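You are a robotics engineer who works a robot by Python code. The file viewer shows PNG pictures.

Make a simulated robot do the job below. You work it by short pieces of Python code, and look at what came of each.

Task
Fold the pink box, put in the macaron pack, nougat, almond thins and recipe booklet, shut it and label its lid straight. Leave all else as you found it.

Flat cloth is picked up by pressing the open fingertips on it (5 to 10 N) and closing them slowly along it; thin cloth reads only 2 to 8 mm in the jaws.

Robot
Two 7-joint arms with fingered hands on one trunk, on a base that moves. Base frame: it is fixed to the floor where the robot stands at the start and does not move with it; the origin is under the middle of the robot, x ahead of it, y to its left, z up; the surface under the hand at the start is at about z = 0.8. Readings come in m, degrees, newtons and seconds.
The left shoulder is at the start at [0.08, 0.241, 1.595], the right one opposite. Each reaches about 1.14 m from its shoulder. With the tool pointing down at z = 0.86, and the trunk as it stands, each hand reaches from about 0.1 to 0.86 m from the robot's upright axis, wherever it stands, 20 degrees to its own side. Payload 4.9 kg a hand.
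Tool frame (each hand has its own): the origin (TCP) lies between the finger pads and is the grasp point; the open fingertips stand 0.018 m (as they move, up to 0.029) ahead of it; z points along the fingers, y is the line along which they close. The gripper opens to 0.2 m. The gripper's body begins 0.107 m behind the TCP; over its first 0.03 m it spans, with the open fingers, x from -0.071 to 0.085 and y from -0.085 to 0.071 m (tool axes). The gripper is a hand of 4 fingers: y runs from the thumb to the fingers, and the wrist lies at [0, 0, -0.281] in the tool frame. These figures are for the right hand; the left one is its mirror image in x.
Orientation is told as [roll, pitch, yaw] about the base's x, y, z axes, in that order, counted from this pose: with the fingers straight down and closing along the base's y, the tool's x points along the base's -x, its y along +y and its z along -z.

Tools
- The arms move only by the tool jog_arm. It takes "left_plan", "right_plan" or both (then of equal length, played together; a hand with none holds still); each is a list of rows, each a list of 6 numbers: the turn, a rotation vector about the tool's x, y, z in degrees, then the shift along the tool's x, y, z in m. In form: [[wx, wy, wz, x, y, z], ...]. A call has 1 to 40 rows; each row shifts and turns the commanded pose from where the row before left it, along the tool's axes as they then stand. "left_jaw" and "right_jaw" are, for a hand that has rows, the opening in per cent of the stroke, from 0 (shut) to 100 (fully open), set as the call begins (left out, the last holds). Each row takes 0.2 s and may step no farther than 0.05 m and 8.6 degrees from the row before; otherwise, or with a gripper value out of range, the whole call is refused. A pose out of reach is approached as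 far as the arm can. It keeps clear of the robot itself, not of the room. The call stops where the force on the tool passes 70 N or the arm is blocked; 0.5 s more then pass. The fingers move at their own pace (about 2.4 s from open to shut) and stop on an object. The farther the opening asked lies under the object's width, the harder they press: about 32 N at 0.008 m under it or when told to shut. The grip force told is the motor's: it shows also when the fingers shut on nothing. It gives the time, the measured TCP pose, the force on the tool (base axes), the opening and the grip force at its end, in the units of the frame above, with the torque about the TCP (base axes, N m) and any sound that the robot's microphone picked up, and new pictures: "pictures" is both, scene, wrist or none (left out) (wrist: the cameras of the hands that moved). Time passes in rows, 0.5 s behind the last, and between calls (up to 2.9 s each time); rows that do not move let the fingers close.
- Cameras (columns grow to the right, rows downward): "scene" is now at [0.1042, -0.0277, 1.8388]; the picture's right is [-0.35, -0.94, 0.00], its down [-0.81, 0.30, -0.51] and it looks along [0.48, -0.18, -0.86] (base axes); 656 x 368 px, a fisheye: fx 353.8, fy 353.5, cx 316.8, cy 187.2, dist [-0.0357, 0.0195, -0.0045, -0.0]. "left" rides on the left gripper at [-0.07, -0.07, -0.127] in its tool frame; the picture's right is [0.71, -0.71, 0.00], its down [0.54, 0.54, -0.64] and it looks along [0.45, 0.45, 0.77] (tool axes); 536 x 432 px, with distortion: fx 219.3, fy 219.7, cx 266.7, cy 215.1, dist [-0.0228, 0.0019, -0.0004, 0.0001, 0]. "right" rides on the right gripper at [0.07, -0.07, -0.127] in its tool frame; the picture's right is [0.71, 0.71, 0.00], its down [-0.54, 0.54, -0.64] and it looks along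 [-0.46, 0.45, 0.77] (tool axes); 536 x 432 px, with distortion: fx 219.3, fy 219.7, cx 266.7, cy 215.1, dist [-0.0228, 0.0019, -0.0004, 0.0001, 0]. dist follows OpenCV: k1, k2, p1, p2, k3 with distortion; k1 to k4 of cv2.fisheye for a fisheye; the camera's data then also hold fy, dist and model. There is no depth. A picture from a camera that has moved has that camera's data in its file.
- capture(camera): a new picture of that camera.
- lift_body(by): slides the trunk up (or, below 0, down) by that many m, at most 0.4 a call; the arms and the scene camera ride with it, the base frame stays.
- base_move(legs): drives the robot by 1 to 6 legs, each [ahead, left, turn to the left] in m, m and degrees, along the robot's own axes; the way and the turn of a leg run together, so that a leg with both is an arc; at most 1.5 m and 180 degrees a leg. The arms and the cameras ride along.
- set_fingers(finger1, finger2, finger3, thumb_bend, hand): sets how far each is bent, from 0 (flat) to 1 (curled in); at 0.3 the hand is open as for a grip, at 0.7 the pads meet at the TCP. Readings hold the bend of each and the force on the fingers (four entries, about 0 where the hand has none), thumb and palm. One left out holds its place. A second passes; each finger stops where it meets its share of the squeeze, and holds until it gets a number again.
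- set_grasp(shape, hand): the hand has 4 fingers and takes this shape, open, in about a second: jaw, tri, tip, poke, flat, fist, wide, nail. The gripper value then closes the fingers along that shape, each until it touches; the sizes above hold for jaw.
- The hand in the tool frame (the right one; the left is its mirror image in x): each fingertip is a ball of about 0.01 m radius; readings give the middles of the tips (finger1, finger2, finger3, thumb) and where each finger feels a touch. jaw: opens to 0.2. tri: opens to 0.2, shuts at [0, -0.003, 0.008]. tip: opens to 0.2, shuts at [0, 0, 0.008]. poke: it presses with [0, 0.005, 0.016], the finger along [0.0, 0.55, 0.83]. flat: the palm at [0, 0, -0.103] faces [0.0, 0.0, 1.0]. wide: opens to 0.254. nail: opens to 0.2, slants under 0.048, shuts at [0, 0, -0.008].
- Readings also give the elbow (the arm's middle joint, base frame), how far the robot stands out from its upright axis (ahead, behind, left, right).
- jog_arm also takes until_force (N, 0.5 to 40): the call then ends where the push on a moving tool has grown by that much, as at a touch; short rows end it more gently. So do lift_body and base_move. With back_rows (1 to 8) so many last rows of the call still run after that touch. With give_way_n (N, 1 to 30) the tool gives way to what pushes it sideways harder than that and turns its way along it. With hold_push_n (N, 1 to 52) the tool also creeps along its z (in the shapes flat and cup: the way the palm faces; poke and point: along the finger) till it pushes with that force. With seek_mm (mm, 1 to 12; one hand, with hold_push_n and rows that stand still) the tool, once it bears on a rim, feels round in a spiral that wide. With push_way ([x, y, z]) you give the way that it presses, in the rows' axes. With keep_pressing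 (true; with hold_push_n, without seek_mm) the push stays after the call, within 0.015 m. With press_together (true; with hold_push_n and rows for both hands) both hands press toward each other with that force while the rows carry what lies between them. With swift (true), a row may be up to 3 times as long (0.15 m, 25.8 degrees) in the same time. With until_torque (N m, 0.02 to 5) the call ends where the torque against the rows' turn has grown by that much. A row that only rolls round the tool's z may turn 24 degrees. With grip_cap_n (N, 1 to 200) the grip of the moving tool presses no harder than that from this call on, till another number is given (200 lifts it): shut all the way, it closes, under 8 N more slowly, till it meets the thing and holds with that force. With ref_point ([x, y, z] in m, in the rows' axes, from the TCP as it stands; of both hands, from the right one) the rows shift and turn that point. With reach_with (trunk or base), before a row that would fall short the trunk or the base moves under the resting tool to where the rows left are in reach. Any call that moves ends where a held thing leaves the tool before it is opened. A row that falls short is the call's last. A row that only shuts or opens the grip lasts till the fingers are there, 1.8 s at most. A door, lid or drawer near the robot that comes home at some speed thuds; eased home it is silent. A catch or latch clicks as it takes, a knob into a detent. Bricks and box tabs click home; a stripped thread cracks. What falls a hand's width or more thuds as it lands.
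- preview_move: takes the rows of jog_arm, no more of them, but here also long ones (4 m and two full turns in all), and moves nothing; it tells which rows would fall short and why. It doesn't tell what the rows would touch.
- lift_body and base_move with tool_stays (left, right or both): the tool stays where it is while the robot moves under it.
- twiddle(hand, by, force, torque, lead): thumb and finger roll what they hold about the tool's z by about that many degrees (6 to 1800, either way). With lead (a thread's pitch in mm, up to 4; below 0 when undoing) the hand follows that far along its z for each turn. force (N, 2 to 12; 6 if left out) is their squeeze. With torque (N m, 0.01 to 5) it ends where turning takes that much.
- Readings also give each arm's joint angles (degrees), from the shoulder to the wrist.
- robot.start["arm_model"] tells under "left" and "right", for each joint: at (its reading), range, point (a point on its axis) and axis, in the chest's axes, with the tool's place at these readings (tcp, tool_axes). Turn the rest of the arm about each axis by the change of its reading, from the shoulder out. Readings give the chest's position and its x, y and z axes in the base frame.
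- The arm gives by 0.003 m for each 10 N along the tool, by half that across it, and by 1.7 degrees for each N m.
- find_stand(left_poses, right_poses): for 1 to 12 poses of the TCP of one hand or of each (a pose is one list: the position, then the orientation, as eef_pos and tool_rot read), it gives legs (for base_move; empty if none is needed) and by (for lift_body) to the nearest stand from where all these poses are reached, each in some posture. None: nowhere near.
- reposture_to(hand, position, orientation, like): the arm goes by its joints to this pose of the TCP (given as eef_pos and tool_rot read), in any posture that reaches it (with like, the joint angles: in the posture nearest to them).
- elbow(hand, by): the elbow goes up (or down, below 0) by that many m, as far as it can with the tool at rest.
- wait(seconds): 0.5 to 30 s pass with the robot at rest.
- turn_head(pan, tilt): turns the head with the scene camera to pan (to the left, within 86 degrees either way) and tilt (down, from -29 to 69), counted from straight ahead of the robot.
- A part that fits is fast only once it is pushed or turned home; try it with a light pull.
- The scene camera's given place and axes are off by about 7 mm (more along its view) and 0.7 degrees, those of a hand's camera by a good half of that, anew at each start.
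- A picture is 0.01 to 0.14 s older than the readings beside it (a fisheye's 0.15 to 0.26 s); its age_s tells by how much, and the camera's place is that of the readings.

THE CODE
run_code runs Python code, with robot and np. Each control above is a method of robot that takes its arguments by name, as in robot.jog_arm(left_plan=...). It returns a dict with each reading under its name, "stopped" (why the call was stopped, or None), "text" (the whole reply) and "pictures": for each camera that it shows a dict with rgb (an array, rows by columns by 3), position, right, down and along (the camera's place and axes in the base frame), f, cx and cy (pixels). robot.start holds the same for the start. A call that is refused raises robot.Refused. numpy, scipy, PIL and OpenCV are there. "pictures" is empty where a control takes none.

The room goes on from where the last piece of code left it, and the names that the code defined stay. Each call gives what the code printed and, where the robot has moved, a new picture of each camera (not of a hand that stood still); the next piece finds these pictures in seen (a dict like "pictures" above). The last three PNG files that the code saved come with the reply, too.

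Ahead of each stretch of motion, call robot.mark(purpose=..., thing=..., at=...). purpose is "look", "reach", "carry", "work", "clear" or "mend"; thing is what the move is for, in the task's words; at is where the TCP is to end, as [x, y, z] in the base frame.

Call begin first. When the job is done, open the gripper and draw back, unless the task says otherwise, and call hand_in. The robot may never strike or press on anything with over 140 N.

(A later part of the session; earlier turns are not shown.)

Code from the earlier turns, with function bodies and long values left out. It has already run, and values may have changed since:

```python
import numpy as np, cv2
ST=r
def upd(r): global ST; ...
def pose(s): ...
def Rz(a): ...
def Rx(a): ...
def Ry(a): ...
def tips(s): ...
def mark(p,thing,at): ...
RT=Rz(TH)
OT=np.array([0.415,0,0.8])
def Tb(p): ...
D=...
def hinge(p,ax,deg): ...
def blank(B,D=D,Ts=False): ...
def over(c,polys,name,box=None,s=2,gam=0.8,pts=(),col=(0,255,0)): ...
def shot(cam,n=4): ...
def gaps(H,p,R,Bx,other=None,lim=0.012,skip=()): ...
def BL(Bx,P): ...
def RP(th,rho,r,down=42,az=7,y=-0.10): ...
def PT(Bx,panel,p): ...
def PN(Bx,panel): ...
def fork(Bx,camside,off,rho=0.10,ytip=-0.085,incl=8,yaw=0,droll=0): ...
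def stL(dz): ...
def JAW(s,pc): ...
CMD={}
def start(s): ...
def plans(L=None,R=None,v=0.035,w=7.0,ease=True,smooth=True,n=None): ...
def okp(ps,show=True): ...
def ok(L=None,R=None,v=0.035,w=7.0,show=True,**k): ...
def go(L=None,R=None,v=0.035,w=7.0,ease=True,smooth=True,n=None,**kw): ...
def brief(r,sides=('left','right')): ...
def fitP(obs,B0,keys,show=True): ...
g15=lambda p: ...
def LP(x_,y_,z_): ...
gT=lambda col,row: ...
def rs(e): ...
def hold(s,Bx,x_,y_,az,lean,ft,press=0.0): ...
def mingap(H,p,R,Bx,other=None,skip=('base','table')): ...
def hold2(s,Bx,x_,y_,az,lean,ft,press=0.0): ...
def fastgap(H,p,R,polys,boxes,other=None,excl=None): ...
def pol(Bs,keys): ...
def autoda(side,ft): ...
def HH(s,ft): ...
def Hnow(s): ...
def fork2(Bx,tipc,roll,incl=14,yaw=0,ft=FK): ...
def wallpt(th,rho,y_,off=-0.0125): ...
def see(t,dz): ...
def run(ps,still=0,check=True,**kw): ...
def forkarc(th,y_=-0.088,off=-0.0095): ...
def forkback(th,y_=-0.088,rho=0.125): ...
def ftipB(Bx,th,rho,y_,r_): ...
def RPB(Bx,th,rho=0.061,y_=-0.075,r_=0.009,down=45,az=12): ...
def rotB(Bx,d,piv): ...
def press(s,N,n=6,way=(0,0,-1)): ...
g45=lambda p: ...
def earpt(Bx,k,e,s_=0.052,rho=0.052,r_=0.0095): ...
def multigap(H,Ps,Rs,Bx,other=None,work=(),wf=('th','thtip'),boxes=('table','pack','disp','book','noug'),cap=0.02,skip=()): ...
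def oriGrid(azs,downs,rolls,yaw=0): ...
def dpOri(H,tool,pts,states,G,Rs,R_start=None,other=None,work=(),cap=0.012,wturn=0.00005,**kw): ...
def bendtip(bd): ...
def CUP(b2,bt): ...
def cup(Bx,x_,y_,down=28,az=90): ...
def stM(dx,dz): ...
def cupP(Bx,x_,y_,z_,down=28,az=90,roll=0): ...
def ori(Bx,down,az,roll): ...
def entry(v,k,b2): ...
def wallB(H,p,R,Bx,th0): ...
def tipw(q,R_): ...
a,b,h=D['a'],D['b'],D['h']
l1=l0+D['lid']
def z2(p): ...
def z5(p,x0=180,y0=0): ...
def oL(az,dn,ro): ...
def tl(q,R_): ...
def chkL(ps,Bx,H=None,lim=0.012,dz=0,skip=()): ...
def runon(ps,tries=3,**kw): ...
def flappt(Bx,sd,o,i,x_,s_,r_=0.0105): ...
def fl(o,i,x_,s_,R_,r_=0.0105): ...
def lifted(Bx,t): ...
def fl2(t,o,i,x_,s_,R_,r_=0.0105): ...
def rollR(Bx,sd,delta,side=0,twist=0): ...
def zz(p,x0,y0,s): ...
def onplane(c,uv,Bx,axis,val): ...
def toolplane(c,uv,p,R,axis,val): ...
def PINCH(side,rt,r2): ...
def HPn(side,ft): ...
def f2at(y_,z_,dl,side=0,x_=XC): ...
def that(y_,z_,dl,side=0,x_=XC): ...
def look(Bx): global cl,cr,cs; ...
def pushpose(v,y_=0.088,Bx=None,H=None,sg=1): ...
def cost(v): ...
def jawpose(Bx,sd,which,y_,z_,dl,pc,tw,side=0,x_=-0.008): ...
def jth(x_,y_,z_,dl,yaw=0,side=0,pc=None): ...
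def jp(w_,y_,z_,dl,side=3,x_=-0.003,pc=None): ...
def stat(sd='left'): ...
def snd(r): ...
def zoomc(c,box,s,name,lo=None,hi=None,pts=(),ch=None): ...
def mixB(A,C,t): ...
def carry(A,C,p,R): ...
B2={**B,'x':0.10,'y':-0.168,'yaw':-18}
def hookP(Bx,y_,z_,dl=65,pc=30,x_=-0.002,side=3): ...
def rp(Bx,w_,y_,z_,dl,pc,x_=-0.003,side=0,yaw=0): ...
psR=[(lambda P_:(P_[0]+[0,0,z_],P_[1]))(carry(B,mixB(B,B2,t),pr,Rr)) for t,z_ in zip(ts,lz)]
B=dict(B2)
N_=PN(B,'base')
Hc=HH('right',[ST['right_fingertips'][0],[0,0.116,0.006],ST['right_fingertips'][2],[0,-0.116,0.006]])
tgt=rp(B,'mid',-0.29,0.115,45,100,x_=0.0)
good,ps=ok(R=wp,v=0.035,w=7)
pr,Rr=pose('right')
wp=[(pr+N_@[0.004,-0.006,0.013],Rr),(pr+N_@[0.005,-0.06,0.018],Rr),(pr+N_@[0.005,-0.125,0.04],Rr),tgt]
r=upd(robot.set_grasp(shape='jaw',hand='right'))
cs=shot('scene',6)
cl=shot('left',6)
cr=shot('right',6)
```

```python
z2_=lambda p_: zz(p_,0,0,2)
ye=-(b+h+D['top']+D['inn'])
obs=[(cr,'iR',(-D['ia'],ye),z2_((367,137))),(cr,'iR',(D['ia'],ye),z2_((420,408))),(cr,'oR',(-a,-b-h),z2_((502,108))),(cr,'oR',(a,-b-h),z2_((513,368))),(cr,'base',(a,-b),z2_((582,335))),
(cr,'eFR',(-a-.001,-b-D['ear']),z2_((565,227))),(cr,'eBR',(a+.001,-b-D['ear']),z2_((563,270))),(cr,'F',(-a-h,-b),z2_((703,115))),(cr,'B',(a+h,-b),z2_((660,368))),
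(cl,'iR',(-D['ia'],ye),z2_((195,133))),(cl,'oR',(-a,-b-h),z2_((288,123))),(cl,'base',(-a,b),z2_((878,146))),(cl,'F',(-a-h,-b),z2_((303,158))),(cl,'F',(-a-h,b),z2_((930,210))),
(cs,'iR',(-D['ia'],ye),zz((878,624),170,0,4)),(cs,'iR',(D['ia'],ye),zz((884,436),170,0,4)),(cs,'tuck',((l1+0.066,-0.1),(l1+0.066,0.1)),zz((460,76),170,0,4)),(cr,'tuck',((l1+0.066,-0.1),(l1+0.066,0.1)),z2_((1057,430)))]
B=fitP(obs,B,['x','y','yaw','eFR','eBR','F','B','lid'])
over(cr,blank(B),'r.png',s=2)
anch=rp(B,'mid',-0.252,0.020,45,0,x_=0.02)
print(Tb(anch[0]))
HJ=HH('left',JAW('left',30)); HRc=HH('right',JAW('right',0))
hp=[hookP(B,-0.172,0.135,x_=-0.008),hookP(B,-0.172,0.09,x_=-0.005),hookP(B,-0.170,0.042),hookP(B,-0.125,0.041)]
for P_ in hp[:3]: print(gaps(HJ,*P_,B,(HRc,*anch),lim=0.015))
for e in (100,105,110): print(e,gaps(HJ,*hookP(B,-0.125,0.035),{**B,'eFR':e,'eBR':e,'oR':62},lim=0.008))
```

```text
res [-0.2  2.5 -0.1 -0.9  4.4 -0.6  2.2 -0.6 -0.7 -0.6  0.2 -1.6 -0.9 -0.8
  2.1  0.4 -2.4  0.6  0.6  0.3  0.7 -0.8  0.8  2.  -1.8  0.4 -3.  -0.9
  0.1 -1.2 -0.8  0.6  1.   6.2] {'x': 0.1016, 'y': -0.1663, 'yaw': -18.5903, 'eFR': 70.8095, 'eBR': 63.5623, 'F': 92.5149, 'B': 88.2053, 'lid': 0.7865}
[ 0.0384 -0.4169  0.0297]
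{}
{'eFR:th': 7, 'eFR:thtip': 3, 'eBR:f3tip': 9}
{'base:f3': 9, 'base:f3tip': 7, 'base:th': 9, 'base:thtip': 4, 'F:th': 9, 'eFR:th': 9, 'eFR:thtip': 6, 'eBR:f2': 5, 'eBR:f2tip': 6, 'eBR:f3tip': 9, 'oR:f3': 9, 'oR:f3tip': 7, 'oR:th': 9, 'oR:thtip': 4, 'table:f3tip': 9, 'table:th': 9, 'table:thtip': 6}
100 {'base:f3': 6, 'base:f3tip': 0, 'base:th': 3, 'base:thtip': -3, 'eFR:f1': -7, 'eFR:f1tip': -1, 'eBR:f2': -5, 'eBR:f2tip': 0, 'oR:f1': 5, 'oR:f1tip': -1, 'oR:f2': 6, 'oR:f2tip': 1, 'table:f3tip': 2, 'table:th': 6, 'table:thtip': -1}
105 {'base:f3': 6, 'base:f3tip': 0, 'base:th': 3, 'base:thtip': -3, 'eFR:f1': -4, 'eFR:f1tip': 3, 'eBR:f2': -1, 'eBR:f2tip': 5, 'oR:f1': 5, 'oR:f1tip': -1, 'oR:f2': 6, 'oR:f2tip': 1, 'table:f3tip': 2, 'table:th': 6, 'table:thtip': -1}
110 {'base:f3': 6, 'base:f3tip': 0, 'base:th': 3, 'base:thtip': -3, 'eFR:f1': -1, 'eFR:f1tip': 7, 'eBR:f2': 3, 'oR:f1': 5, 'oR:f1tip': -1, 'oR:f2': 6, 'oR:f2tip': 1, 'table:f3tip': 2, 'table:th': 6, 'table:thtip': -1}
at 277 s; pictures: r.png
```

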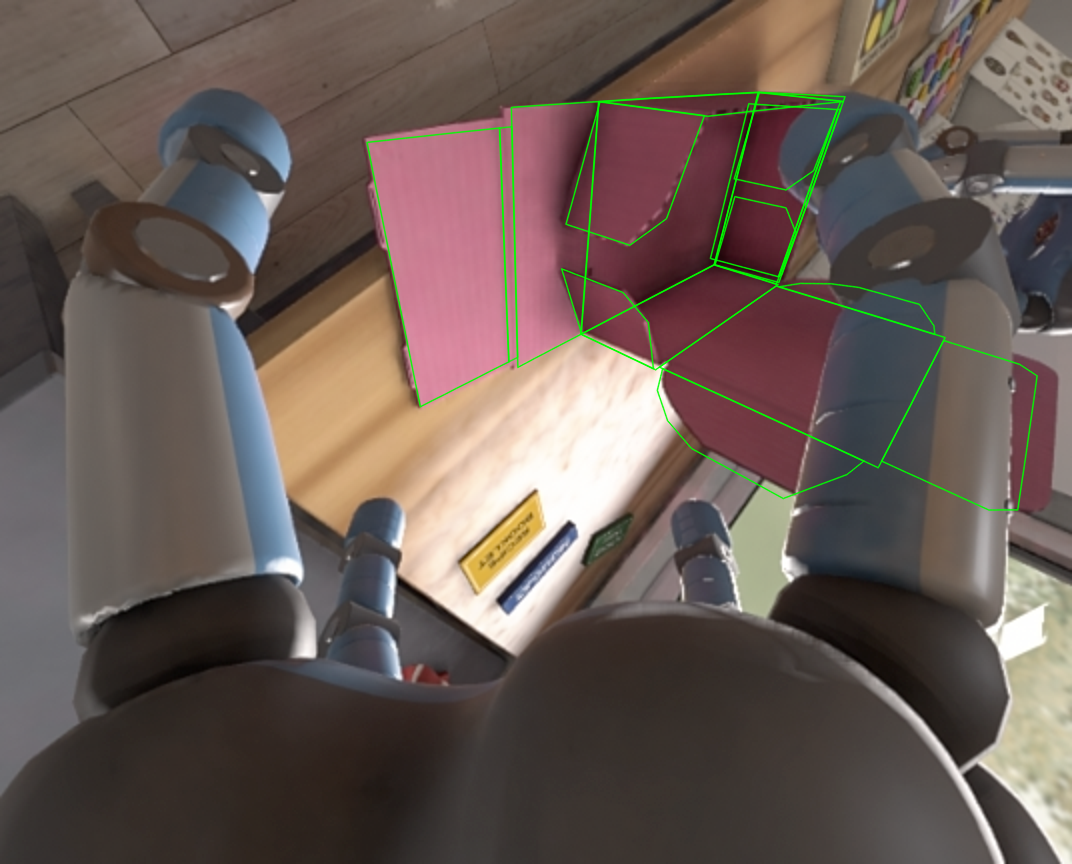

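```python
PC=34; HJ=HH('left',JAW('left',PC))
def hookP(Bx,y_,z_,dl=65,pc=34,x_=-0.003,side=1.5): return jawpose(Bx,'L','in',y_,z_,dl,pc,-45,side=side,x_=x_)
anch=rp(B,'mid',-0.252,0.022,45,0,x_=0.02)
wl=[hookP(B,-0.11,0.145,66,x_=-0.012),hookP(B,-0.168,0.128,x_=-0.006)]
ps=plans(L=wl,R=[anch],n=12); print(okp(ps))
for i in range(12):
    pc_=max(0,100-(i+0.0)*8.3); Hr=HH('right',JAW('right',pc_))
    g_=gaps(HJ,*ps['left'][i],B,(Hr,*ps['right'][i]),lim=0.012); g2_=gaps(Hr,*ps['right'][i],B,lim=0.008)
    if g_ or g2_: print(i,g_,g2_)
mark('reach','pink box right flap and ears',anch[0])
r=run(ps,left_jaw=PC,right_jaw=0)
r=press('right',12,n=5)
cs=shot('scene',4); cl=shot('left',4); cr=shot('right',4)
over(cl,blank(B),'l.png',s=2)
over(cr,blank(B),'r.png',s=2)
print(BL(B,tips('left')).round(4),BL(B,tips('right')).round(4))
```

```text
{'left': 12, 'right': 12} ['every row is in reach']
True
8 {} {'iR:f3tip': 7, 'iR:thtip': 7}
9 {} {'iR:f3': 7, 'iR:f3tip': 2, 'iR:th': 7, 'iR:thtip': 2, 'table:f3tip': 5, 'table:thtip': 5}
10 {} {'iR:f3': 3, 'iR:f3tip': -1, 'iR:th': 3, 'iR:thtip': -1, 'table:f3': 6, 'table:f3tip': 2, 'table:th': 6, 'table:thtip': 2}
11 {} {'iR:f3': 3, 'iR:f3tip': 0, 'iR:th': 3, 'iR:thtip': 0, 'table:f3': 6, 'table:f3tip': 2, 'table:th': 6, 'table:thtip': 2}
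  err left [-1.6 -1.7  2.2] 0.3
  err right [ 1.9 -1.8  3.7] 0.6
t 280.3 stopped: None
  left [ 0.051  -0.2954  0.1283] F(table) [0.3 0.7 0.5] w 0.0671 ff [0.0, 0.0, 0.0, 0.0, 0.0, 0.1] q [20, 50, -80, 99, 66, -83, 6]
  right [ 0.0404 -0.4187  0.0354] F(table) [ 2.2 -1.5  4.3] w 0.1 ff [0.0, 0.1, 4.8, 0.0, 0.0, 0.0] q [85, 4, -58, 105, 51, -107, -38]
    right_touch : [None, None, [-0.0499, -0.0004, 0.0145], None]
t 281.9 stopped: None
  right [ 0.0385 -0.4184  0.0285] F(table) [ 0.3 -1.2  3.2] w 0.0767 ff [0.0, 0.0, 3.4, 0.0, 0.4, 0.0] q [84, 4, -58, 104, 51, -106, -38]
    right_still pressing with : 12
    right_touch : [None, None, [-0.032, -0.003, 0.0143], [-0.0048, -0.0547, 0.0097]]
[[-0.0381 -0.1697  0.13  ]
 [ 0.0237 -0.17    0.1309]
 [ 0.0244 -0.1134  0.1058]
 [-0.0363 -0.1135  0.1038]] [[-0.0072 -0.234   0.0388]
 [ 0.0465 -0.2356  0.036 ]
 [ 0.0397 -0.2657  0.0089]
 [-0.0242 -0.2848 -0.0123]]
at 282 s; pictures: scene, right, left, l.png, r.png
```

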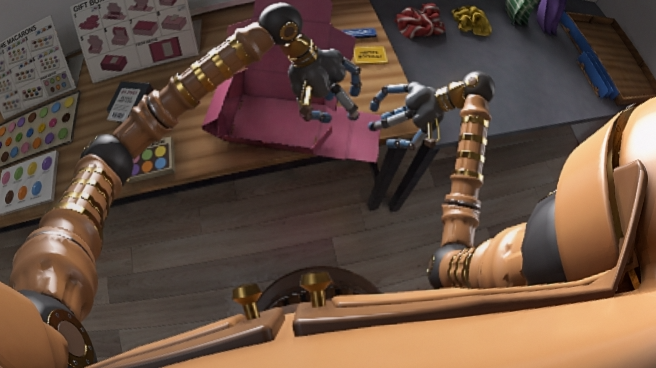

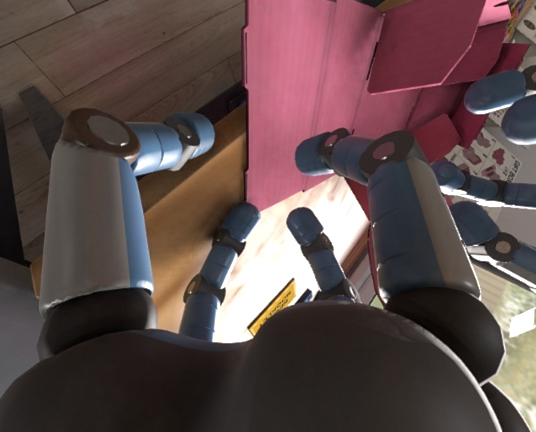

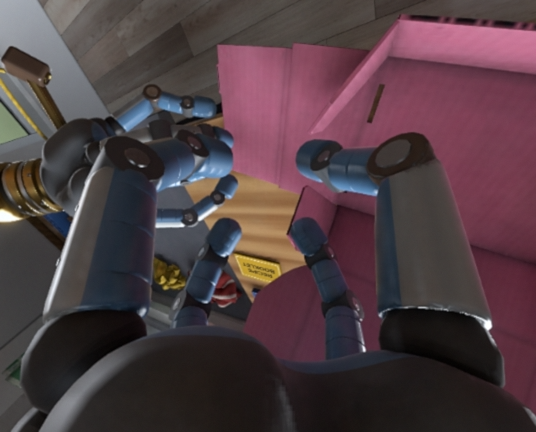

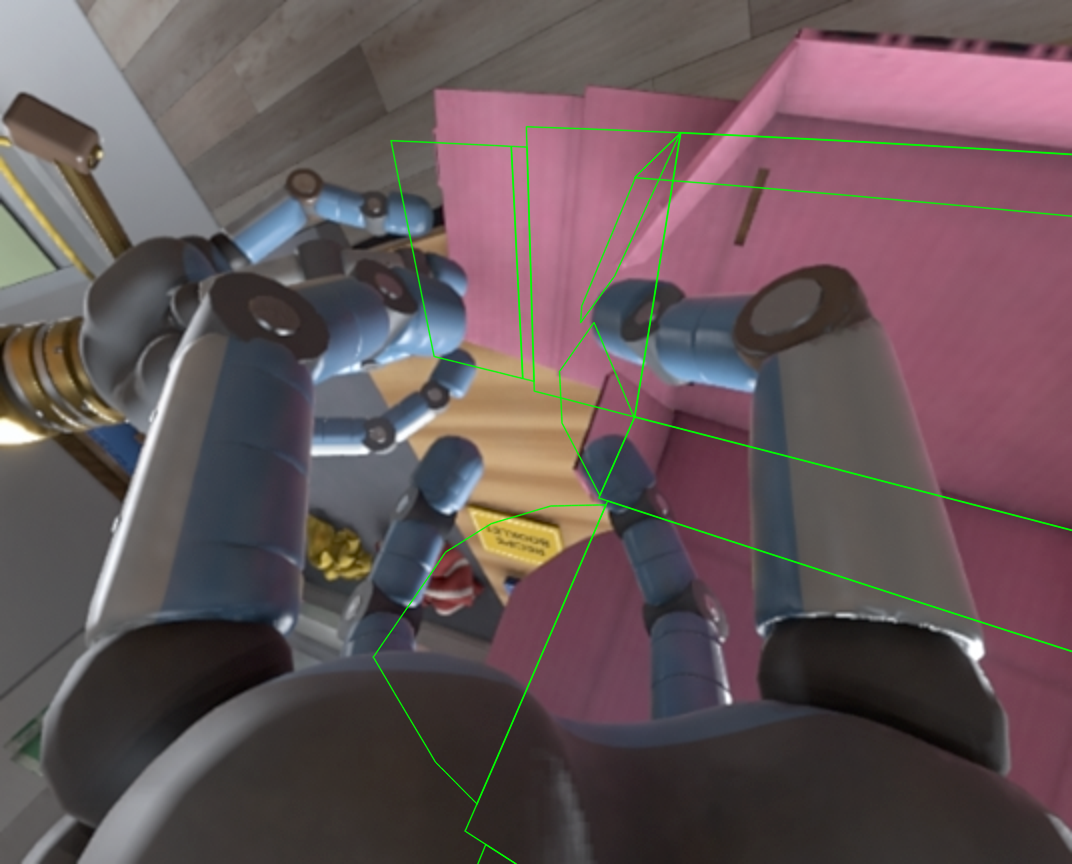

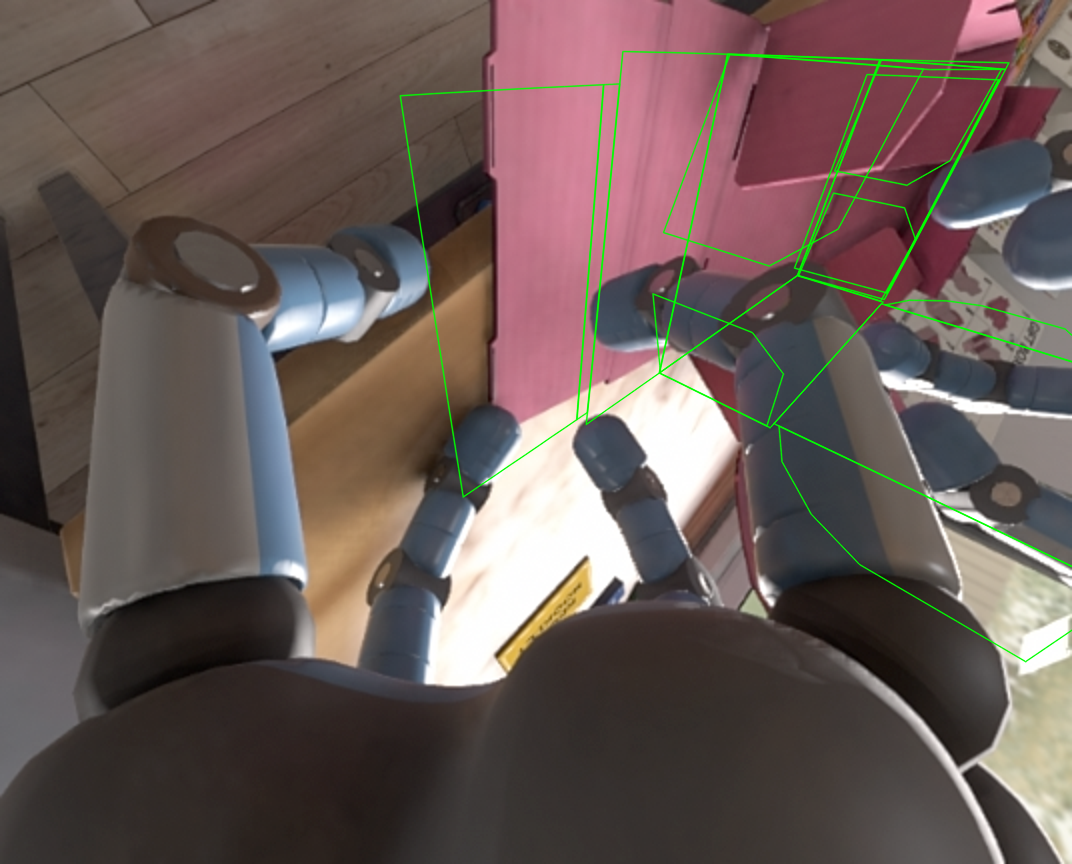

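```python
cs=shot('scene',8); cl=shot('left',6); cr=shot('right',6)
over(cs,[],'s.png',box=(170,0,430,200),s=4,gam=0.7)
over(cl,[],'l.png',s=2)
over(cr,[],'r.png',s=2)
```

```text
at 282 s; pictures: s.png, l.png, r.png
```

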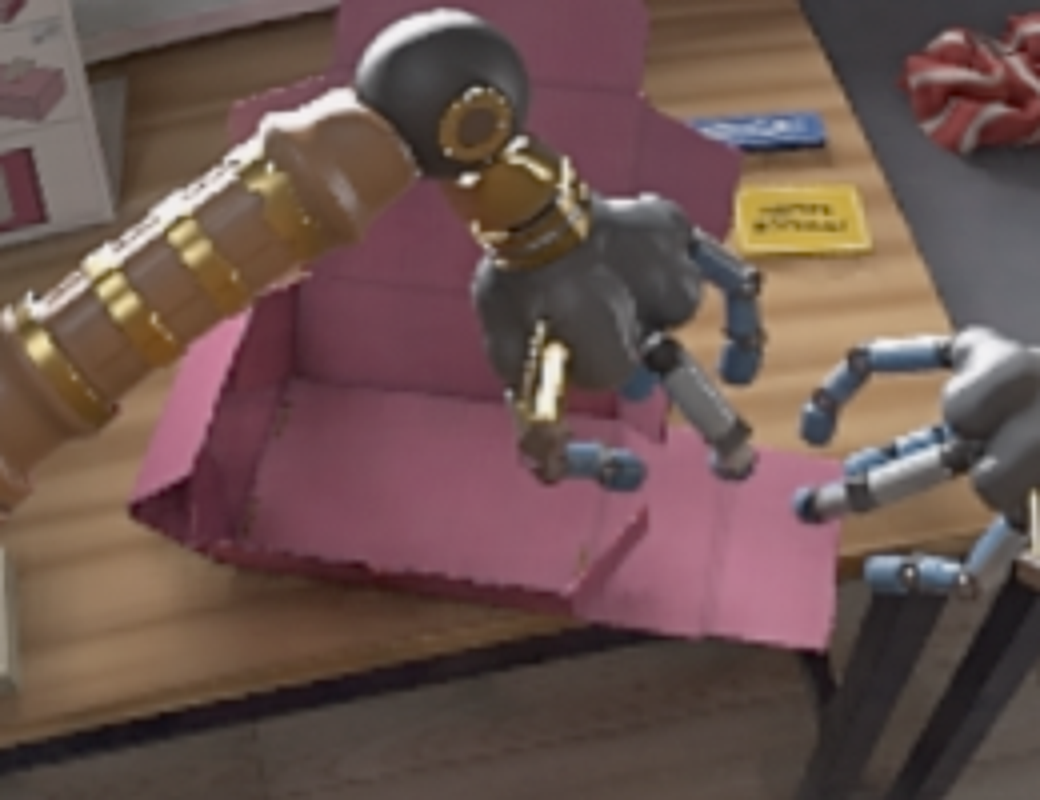

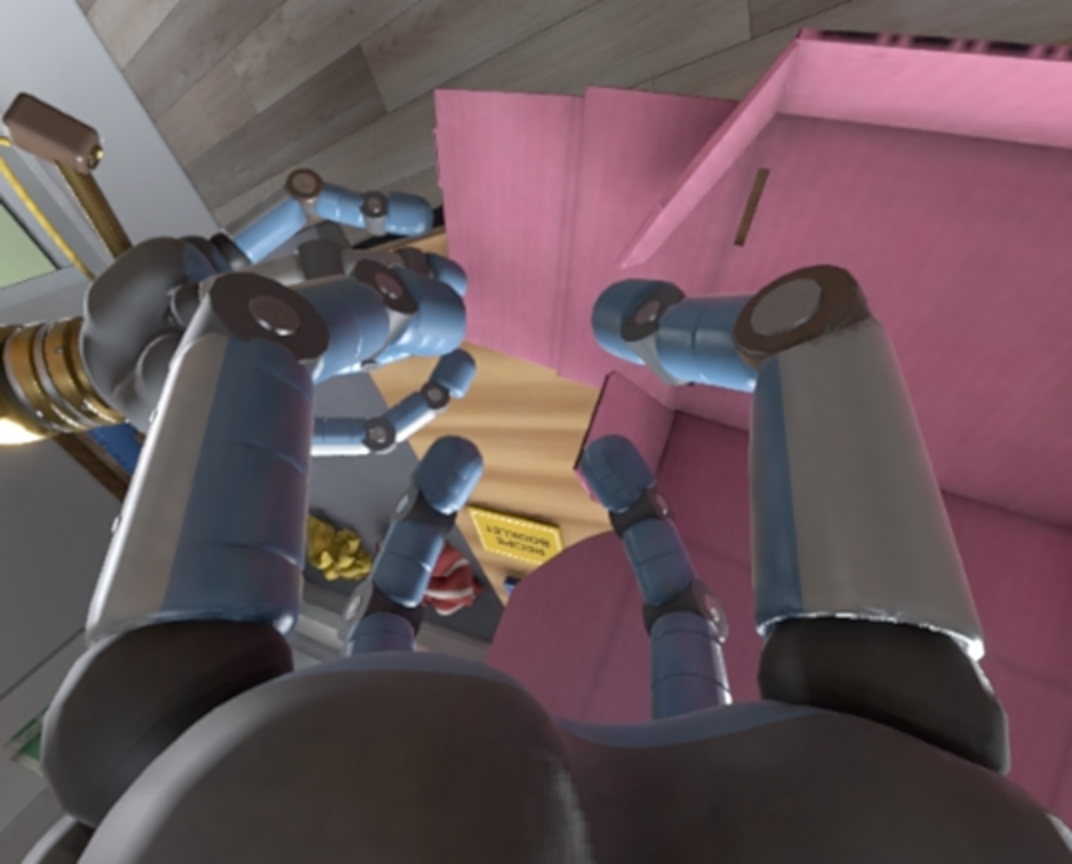

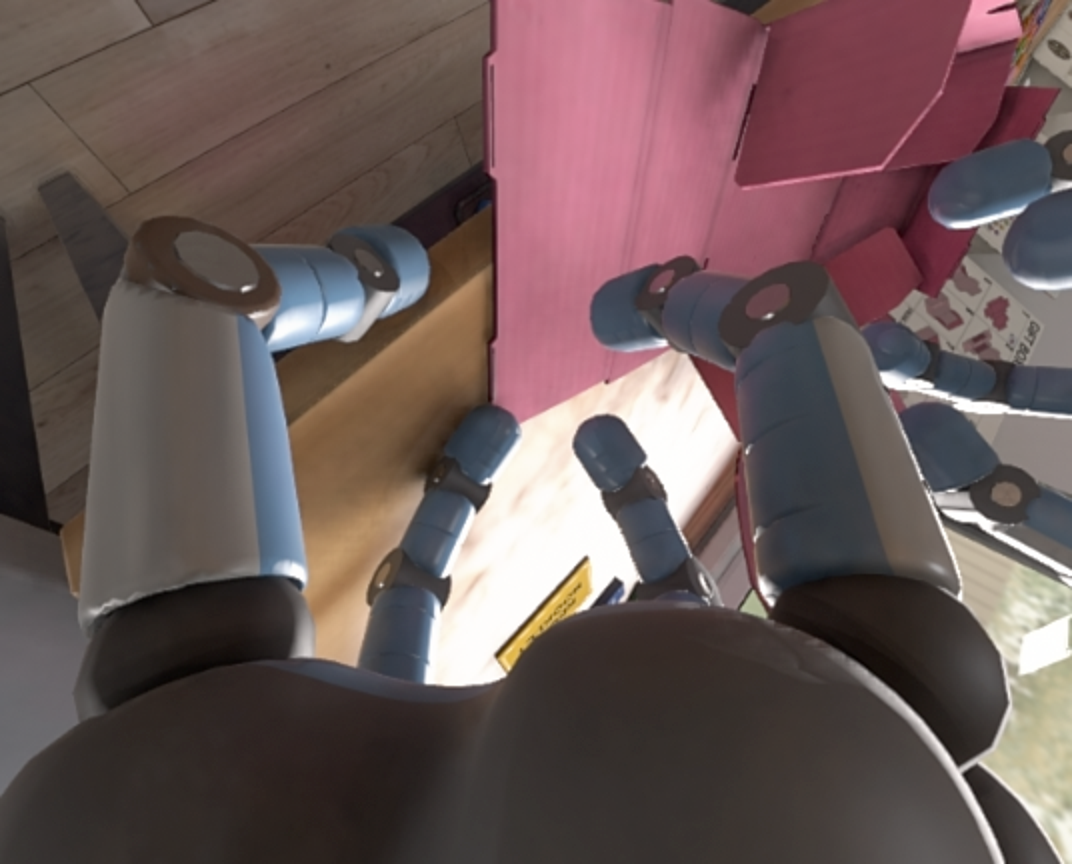

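```python
cl=shot('left',16); cr=shot('right',16)
zoomc(cl,(300,10,420,150),7,'a.png',70,235)
zoomc(cr,(230,0,400,220),5,'b.png',60,235)
cs=shot('scene',16)
zoomc(cs,(195,60,305,160),9,'c.png',20,170)
```

```text
at 282 s; pictures: a.png, b.png, c.png
```

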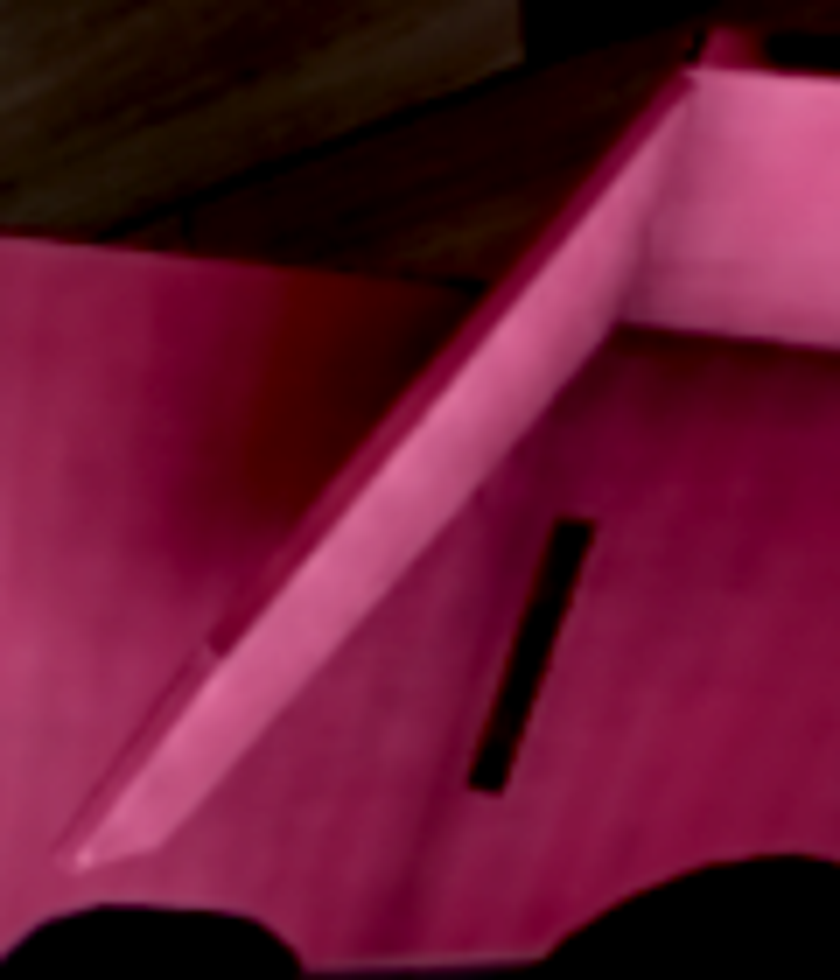

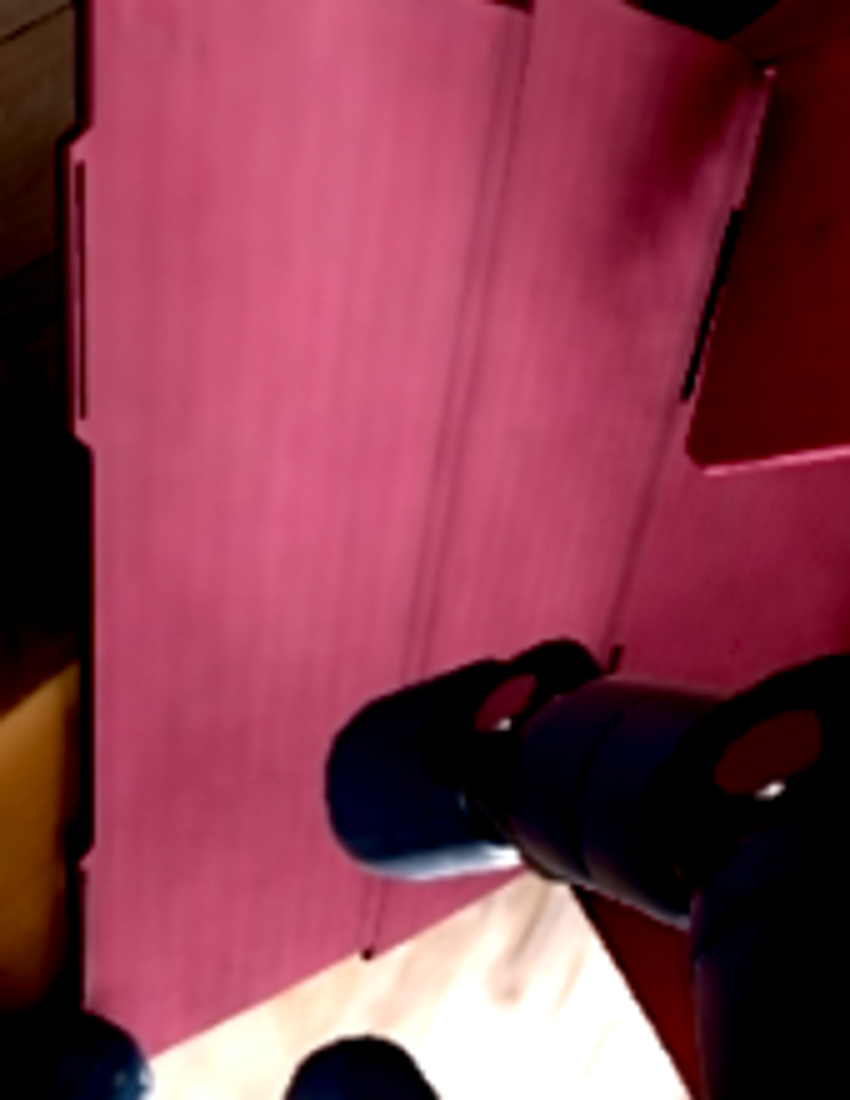

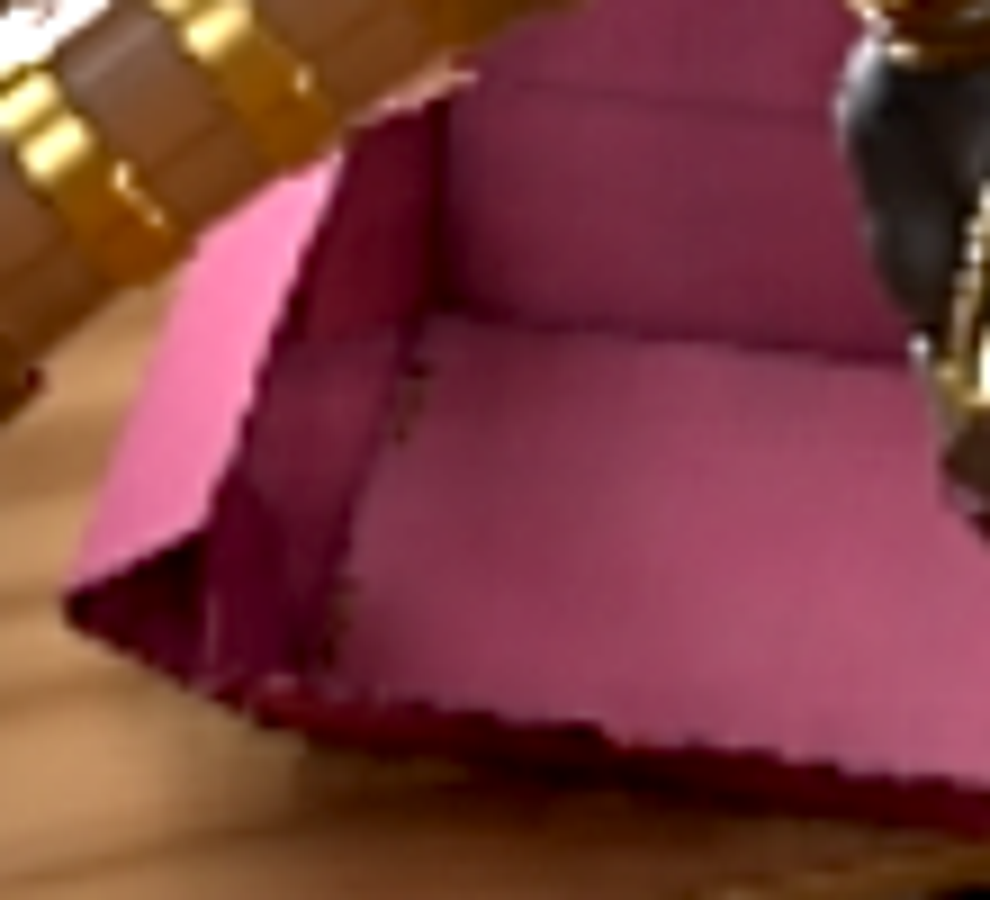

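```python
zl=lambda p_: zz(p_,300,10,7); zr=lambda p_: zz(p_,230,0,5); zs=lambda p_: zz(p_,195,60,9)
obs=[(cl,'iR',(-D['ia'],ye),z2_((436,90))),(cl,'oR',(-a,-b-h),z2_((587,87))),(cl,'base',(-a,-b),zl((622,322))),(cl,'base',(a,-b),z2_((675,412))),(cl,'F',(-a-h,-b),zl((700,60))),
(cl,'base',((a,-b),(a,b)),z2_((1040,520))),(cl,'base',((-a,-b),(-a,b)),z2_((1060,148))),(cl,'B',((a+h,-b),(a+h,b)),z2_((1040,678))),
(cr,'iR',(D['ia'],ye),z2_((497,428))),(cr,'oR',(a,-b-h),zr((368,955))),(cr,'oR',(-a,-b-h),zr((535,-15))),(cr,'base',(-a,-b),zr((770,72))),(cr,'eFR',(-a-.001,-b-D['ear']),zr((697,468))),
(cs,'base',(a,b),zs((425,312))),(cs,'iR',(-D['ia'],ye),zz((828,650),170,0,4)),(cs,'iR',(D['ia'],ye),zz((840,463),170,0,4)),(cs,'oL',(-a,b+h),zs((68,600))),(cs,'iL',(-D['ia'],-ye),zs((205,522))),(cs,'F',(-a-h,b),zs((270,680))),
(cl,'eFR',(-a-.001,-b-D['ear']),zl((155,852))),(cl,'eBR',(a+.001,-b-D['ear']),z2_((611,374))),(cs,'tuck',(l1,-0.108),zz((640,92),170,0,4))]
B0={**B,'y':-0.13,'x':0.09,'F':72,'B':72,'oL':55,'iL':95,'eFL':75,'eBL':75}
Bn=fitP(obs,B0,['x','y','yaw','F','B','lid','oL','iL','eFR','eBR'])
over(cs,blank(Bn),'s.png',box=(170,0,430,200),s=4,gam=0.7); over(cl,blank(Bn),'l.png',s=2); over(cr,blank(Bn),'r.png',s=2)
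for nm,pts in (('slot',[(556,520),(596,523),(468,787),(503,794)]),('hinge',[(500,520),(430,760),(385,930)]),('corner',[(622,322)])):
    print(nm,[onplane(cl,zl(p_),Bn,2,0.0015).round(4).tolist() for p_ in pts])
for nm,pts in (('edge',[(93,60),(93,600)]),('tab',[(70,150),(78,428),(82,165),(85,415)]),('crease1',[(500,40),(440,480)]),('crease2',[(528,40),(460,480)]),('hinge',[(735,180),(655,480),(620,610)]),('slot',[(738,210),(688,400)])):
    print(nm,[onplane(cr,zr(p_),Bn,2,0.0015).round(4).tolist() for p_ in pts])
```

```text
res [-0.3  0.2  5.4 -0.3 -0.9 -1.9 -2.3  0.5 -0.6 -1.  -3.4  0.4 -1.3  1.5
  2.2  3.4  1.   7.3  0.6  0.7 -0.4 -1.8  0.9  1.3 -2.3 -1.2 -1.4  1.7
 -0.4 -0.3  2.1  0.4 -0.8 -7.3 -2.2  1.8 -2.4 -0.   0.  -0.  -0. ] {'x': 0.1107, 'y': -0.1389, 'yaw': -23.2732, 'F': 73.3559, 'B': 47.672, 'lid': 7.0872, 'oL': 35.4016, 'iL': 105.8396, 'eFR': 62.5401, 'eBR': 61.4213}
slot [[-0.0599, -0.1199, 0.0015], [-0.0603, -0.1154, 0.0015], [-0.0276, -0.1193, 0.0015], [-0.0276, -0.1147, 0.0015]]
hinge [[-0.0589, -0.1262, 0.0015], [-0.03, -0.1252, 0.0015], [-0.006, -0.1237, 0.0015]]
corner [[-0.08, -0.1202, 0.0015]]
edge [[-0.0625, -0.2881, 0.0015], [-0.0098, -0.2875, 0.0015]]
tab [[-0.055, -0.2912, 0.0015], [-0.0295, -0.2901, 0.0015], [-0.0539, -0.2896, 0.0015], [-0.0308, -0.289, 0.0015]]
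crease1 [[-0.073, -0.2149, 0.0015], [-0.0187, -0.211, 0.0015]]
crease2 [[-0.0739, -0.208, 0.0015], [-0.0183, -0.2048, 0.0015]]
hinge [[-0.0644, -0.1284, 0.0015], [-0.0133, -0.1273, 0.0015], [0.0136, -0.1267, 0.0015]]
slot [[-0.0601, -0.1233, 0.0015], [-0.0282, -0.1219, 0.0015]]
at 282 s; pictures: s.png, l.png, r.png
```

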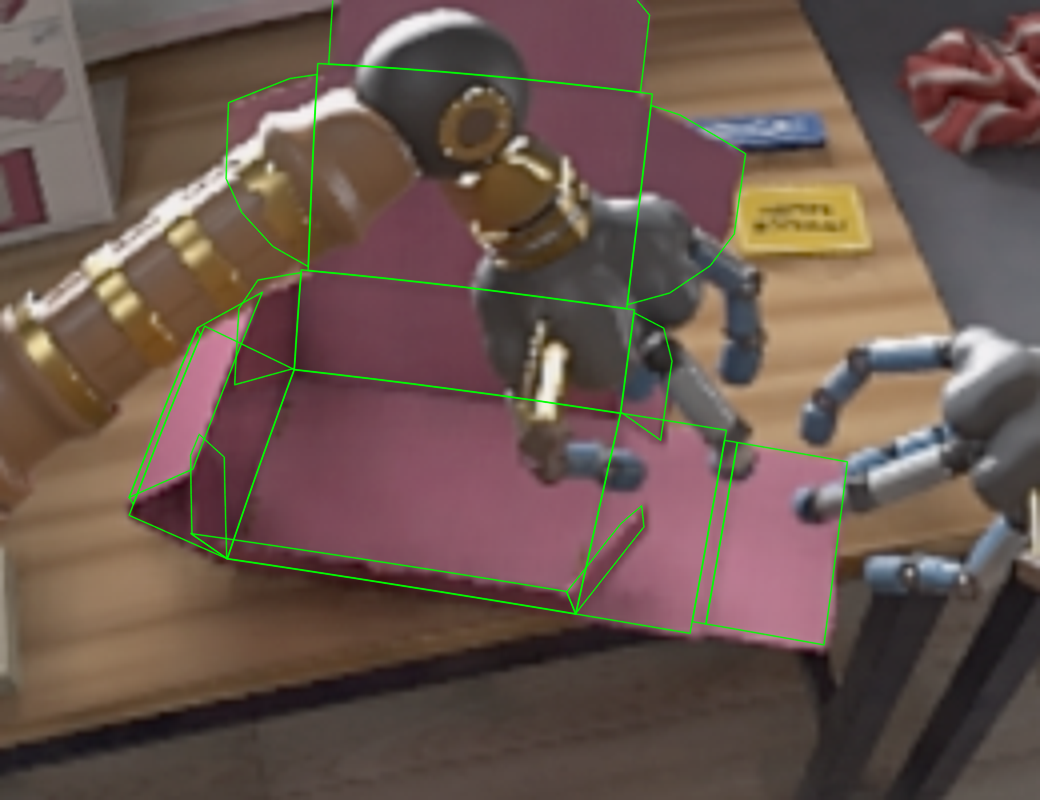

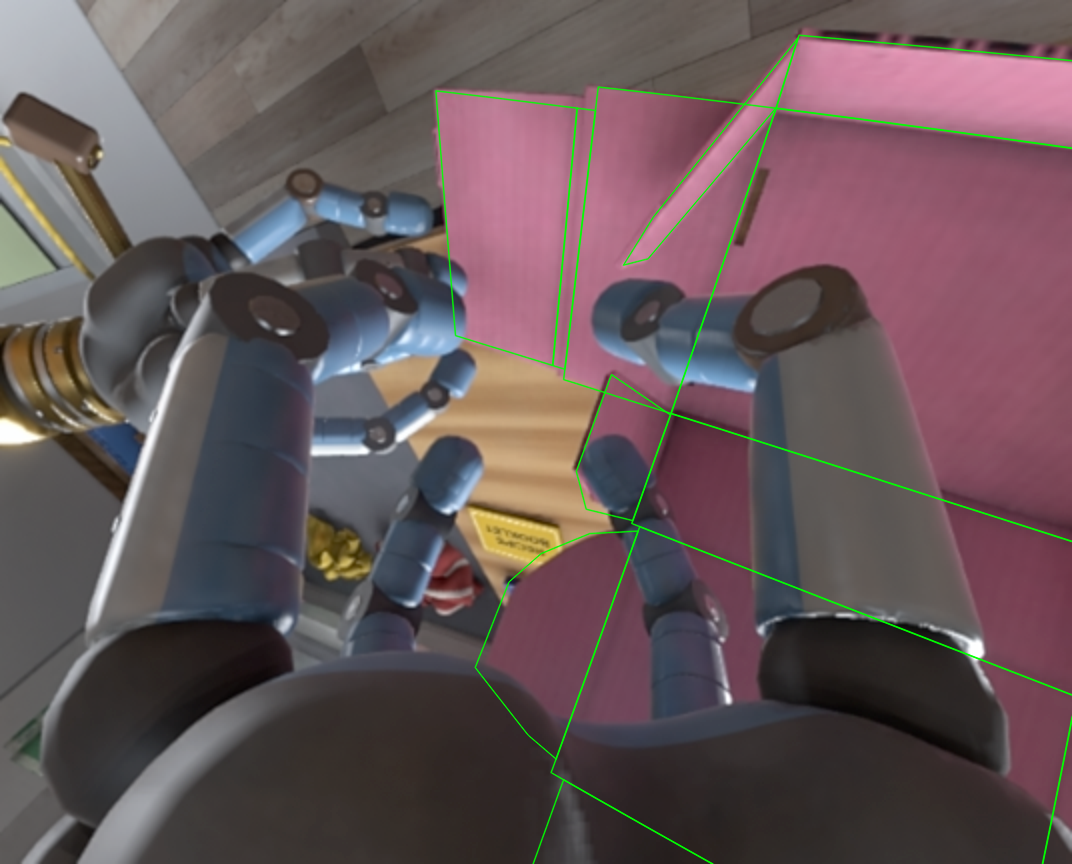

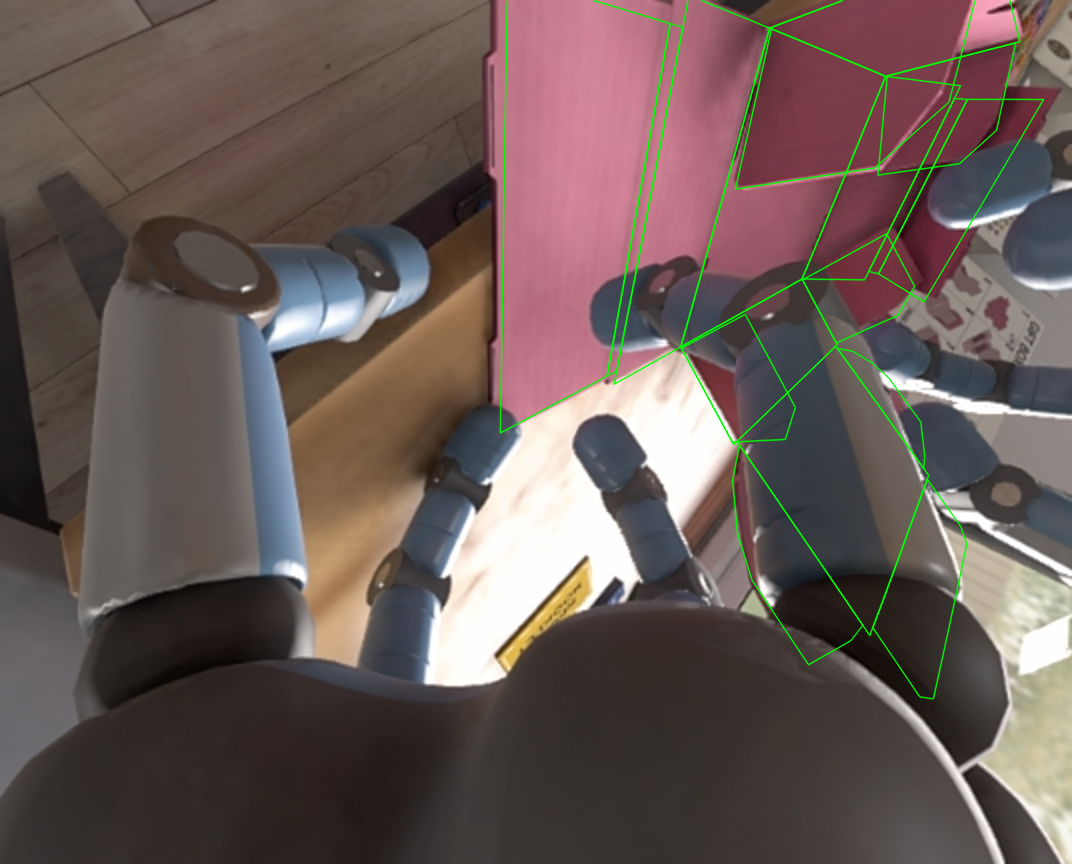

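```python
D.update(bo=0.1255,ho=0.0785,top=0.0065,inn=0.0765,ia=0.0745)
def blank(B,D=D,Ts=False):
    g=lambda k:B.get(k,0.)
    a,b,h=D['a'],D['b'],D['h']; bo,ho=D['bo'],D['ho']
    T0=np.eye(4); T0[:3,:3]=Rz(g('yaw'))@Rx(g('roll'))@Ry(g('pitch')); T0[:3,3]=[g('x'),g('y'),g('z')+0.0015]
    TW=np.eye(4); TW[:3,:3]=RT; TW[:3,3]=OT
    T0=TW@hinge([0,0,0],[0,-1,0],g('tilt'))@T0
    o={}; T={'base':T0}
    o['base']=[(-a,-bo),(-a,bo),(a,bo),(a,-bo)]
    T['F']=T0@hinge([-a,0,0],[0,1,0],g('F')); o['F']=[(-a,-b),(-a-h,-b),(-a-h,b),(-a,b)]
    T['B']=T0@hinge([a,0,0],[0,-1,0],g('B')); hb=D.get('hb',h); o['B']=[(a,-b),(a+hb,-b),(a+hb,b),(a,b)]
    l0=a+hb; l1=l0+D['lid']; lb=D['lb']; tb=D['tb']; t1=l1+D['tuck']
    T['lid']=T['B']@hinge([l0,0,0],[0,-1,0],g('lid')); o['lid']=[(l0,-lb),(l1,-lb),(l1,lb),(l0,lb)]
    T['tuck']=T['lid']@hinge([l1,0,0],[0,-1,0],g('tuck')); o['tuck']=[(l1,-tb),(t1-.012,-tb),(t1,-tb+.012),(t1,tb-.012),(t1-.012,tb),(l1,tb)]
    for n,s in (('L',1),('R',-1)):
        e=D['ear']
        for w_,f in (('F',-1),('B',1)):
            k='e'+w_+n; T[k]=T[w_]@hinge([0,s*b,0],[s,0,0],g(k))
            o[k]=[(f*(a+.001),s*b),(f*(a+.001),s*(b+e)),(f*(a+h-.02),s*(b+e)),(f*(a+h-.002),s*(b+e-.02)),(f*(a+h-.002),s*b)]
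        T['o'+n]=T0@hinge([0,s*bo,0],[s,0,0],g('o'+n)); o['o'+n]=[(-a,s*bo),(-a,s*(bo+ho)),(a,s*(bo+ho)),(a,s*bo)]
        T['t'+n]=T['o'+n]@hinge([0,s*(bo+ho),0],[s,0,0],g('i'+n)/2); y1=bo+ho+D['top']; ia=D['ia']
        o['t'+n]=[(-ia,s*(bo+ho)),(-ia,s*y1),(ia,s*y1),(ia,s*(bo+ho))]
        T['i'+n]=T['t'+n]@hinge([0,s*y1,0],[s,0,0],g('i'+n)/2); y2=y1+D['inn']
        o['i'+n]=[(-ia,s*y1),(-ia,s*y2),(ia,s*y2),(ia,s*y1)]
        T['w'+n]=T['lid']@hinge([0,s*lb,0],[s,0,0],g('w'+n))
        o['w'+n]=[(l0+u_,s*(lb+v_)) for u_,v_ in D['wp']]
    out={k:(np.c_[np.array(v),np.zeros(len(v)),np.ones(len(v))]@T[k].T)[:,:3] for k,v in o.items()}
    return (out,T) if Ts else out
D['wp']=[(.003,0),(.016,.028),(.04,.053),(.065,.066),(.122,.066),(.142,.02),(.146,0)]
bo,ho=D['bo'],D['ho']; ye=-(bo+ho+D['top']+D['inn']-0.001)
over(cr,[],'r.png',box=(340,0,536,200),s=5,gam=0.7)
over(cs,[],'s.png',box=(190,30,300,160),s=8,gam=0.6)
```

```text
at 282 s; pictures: r.png, s.png
```

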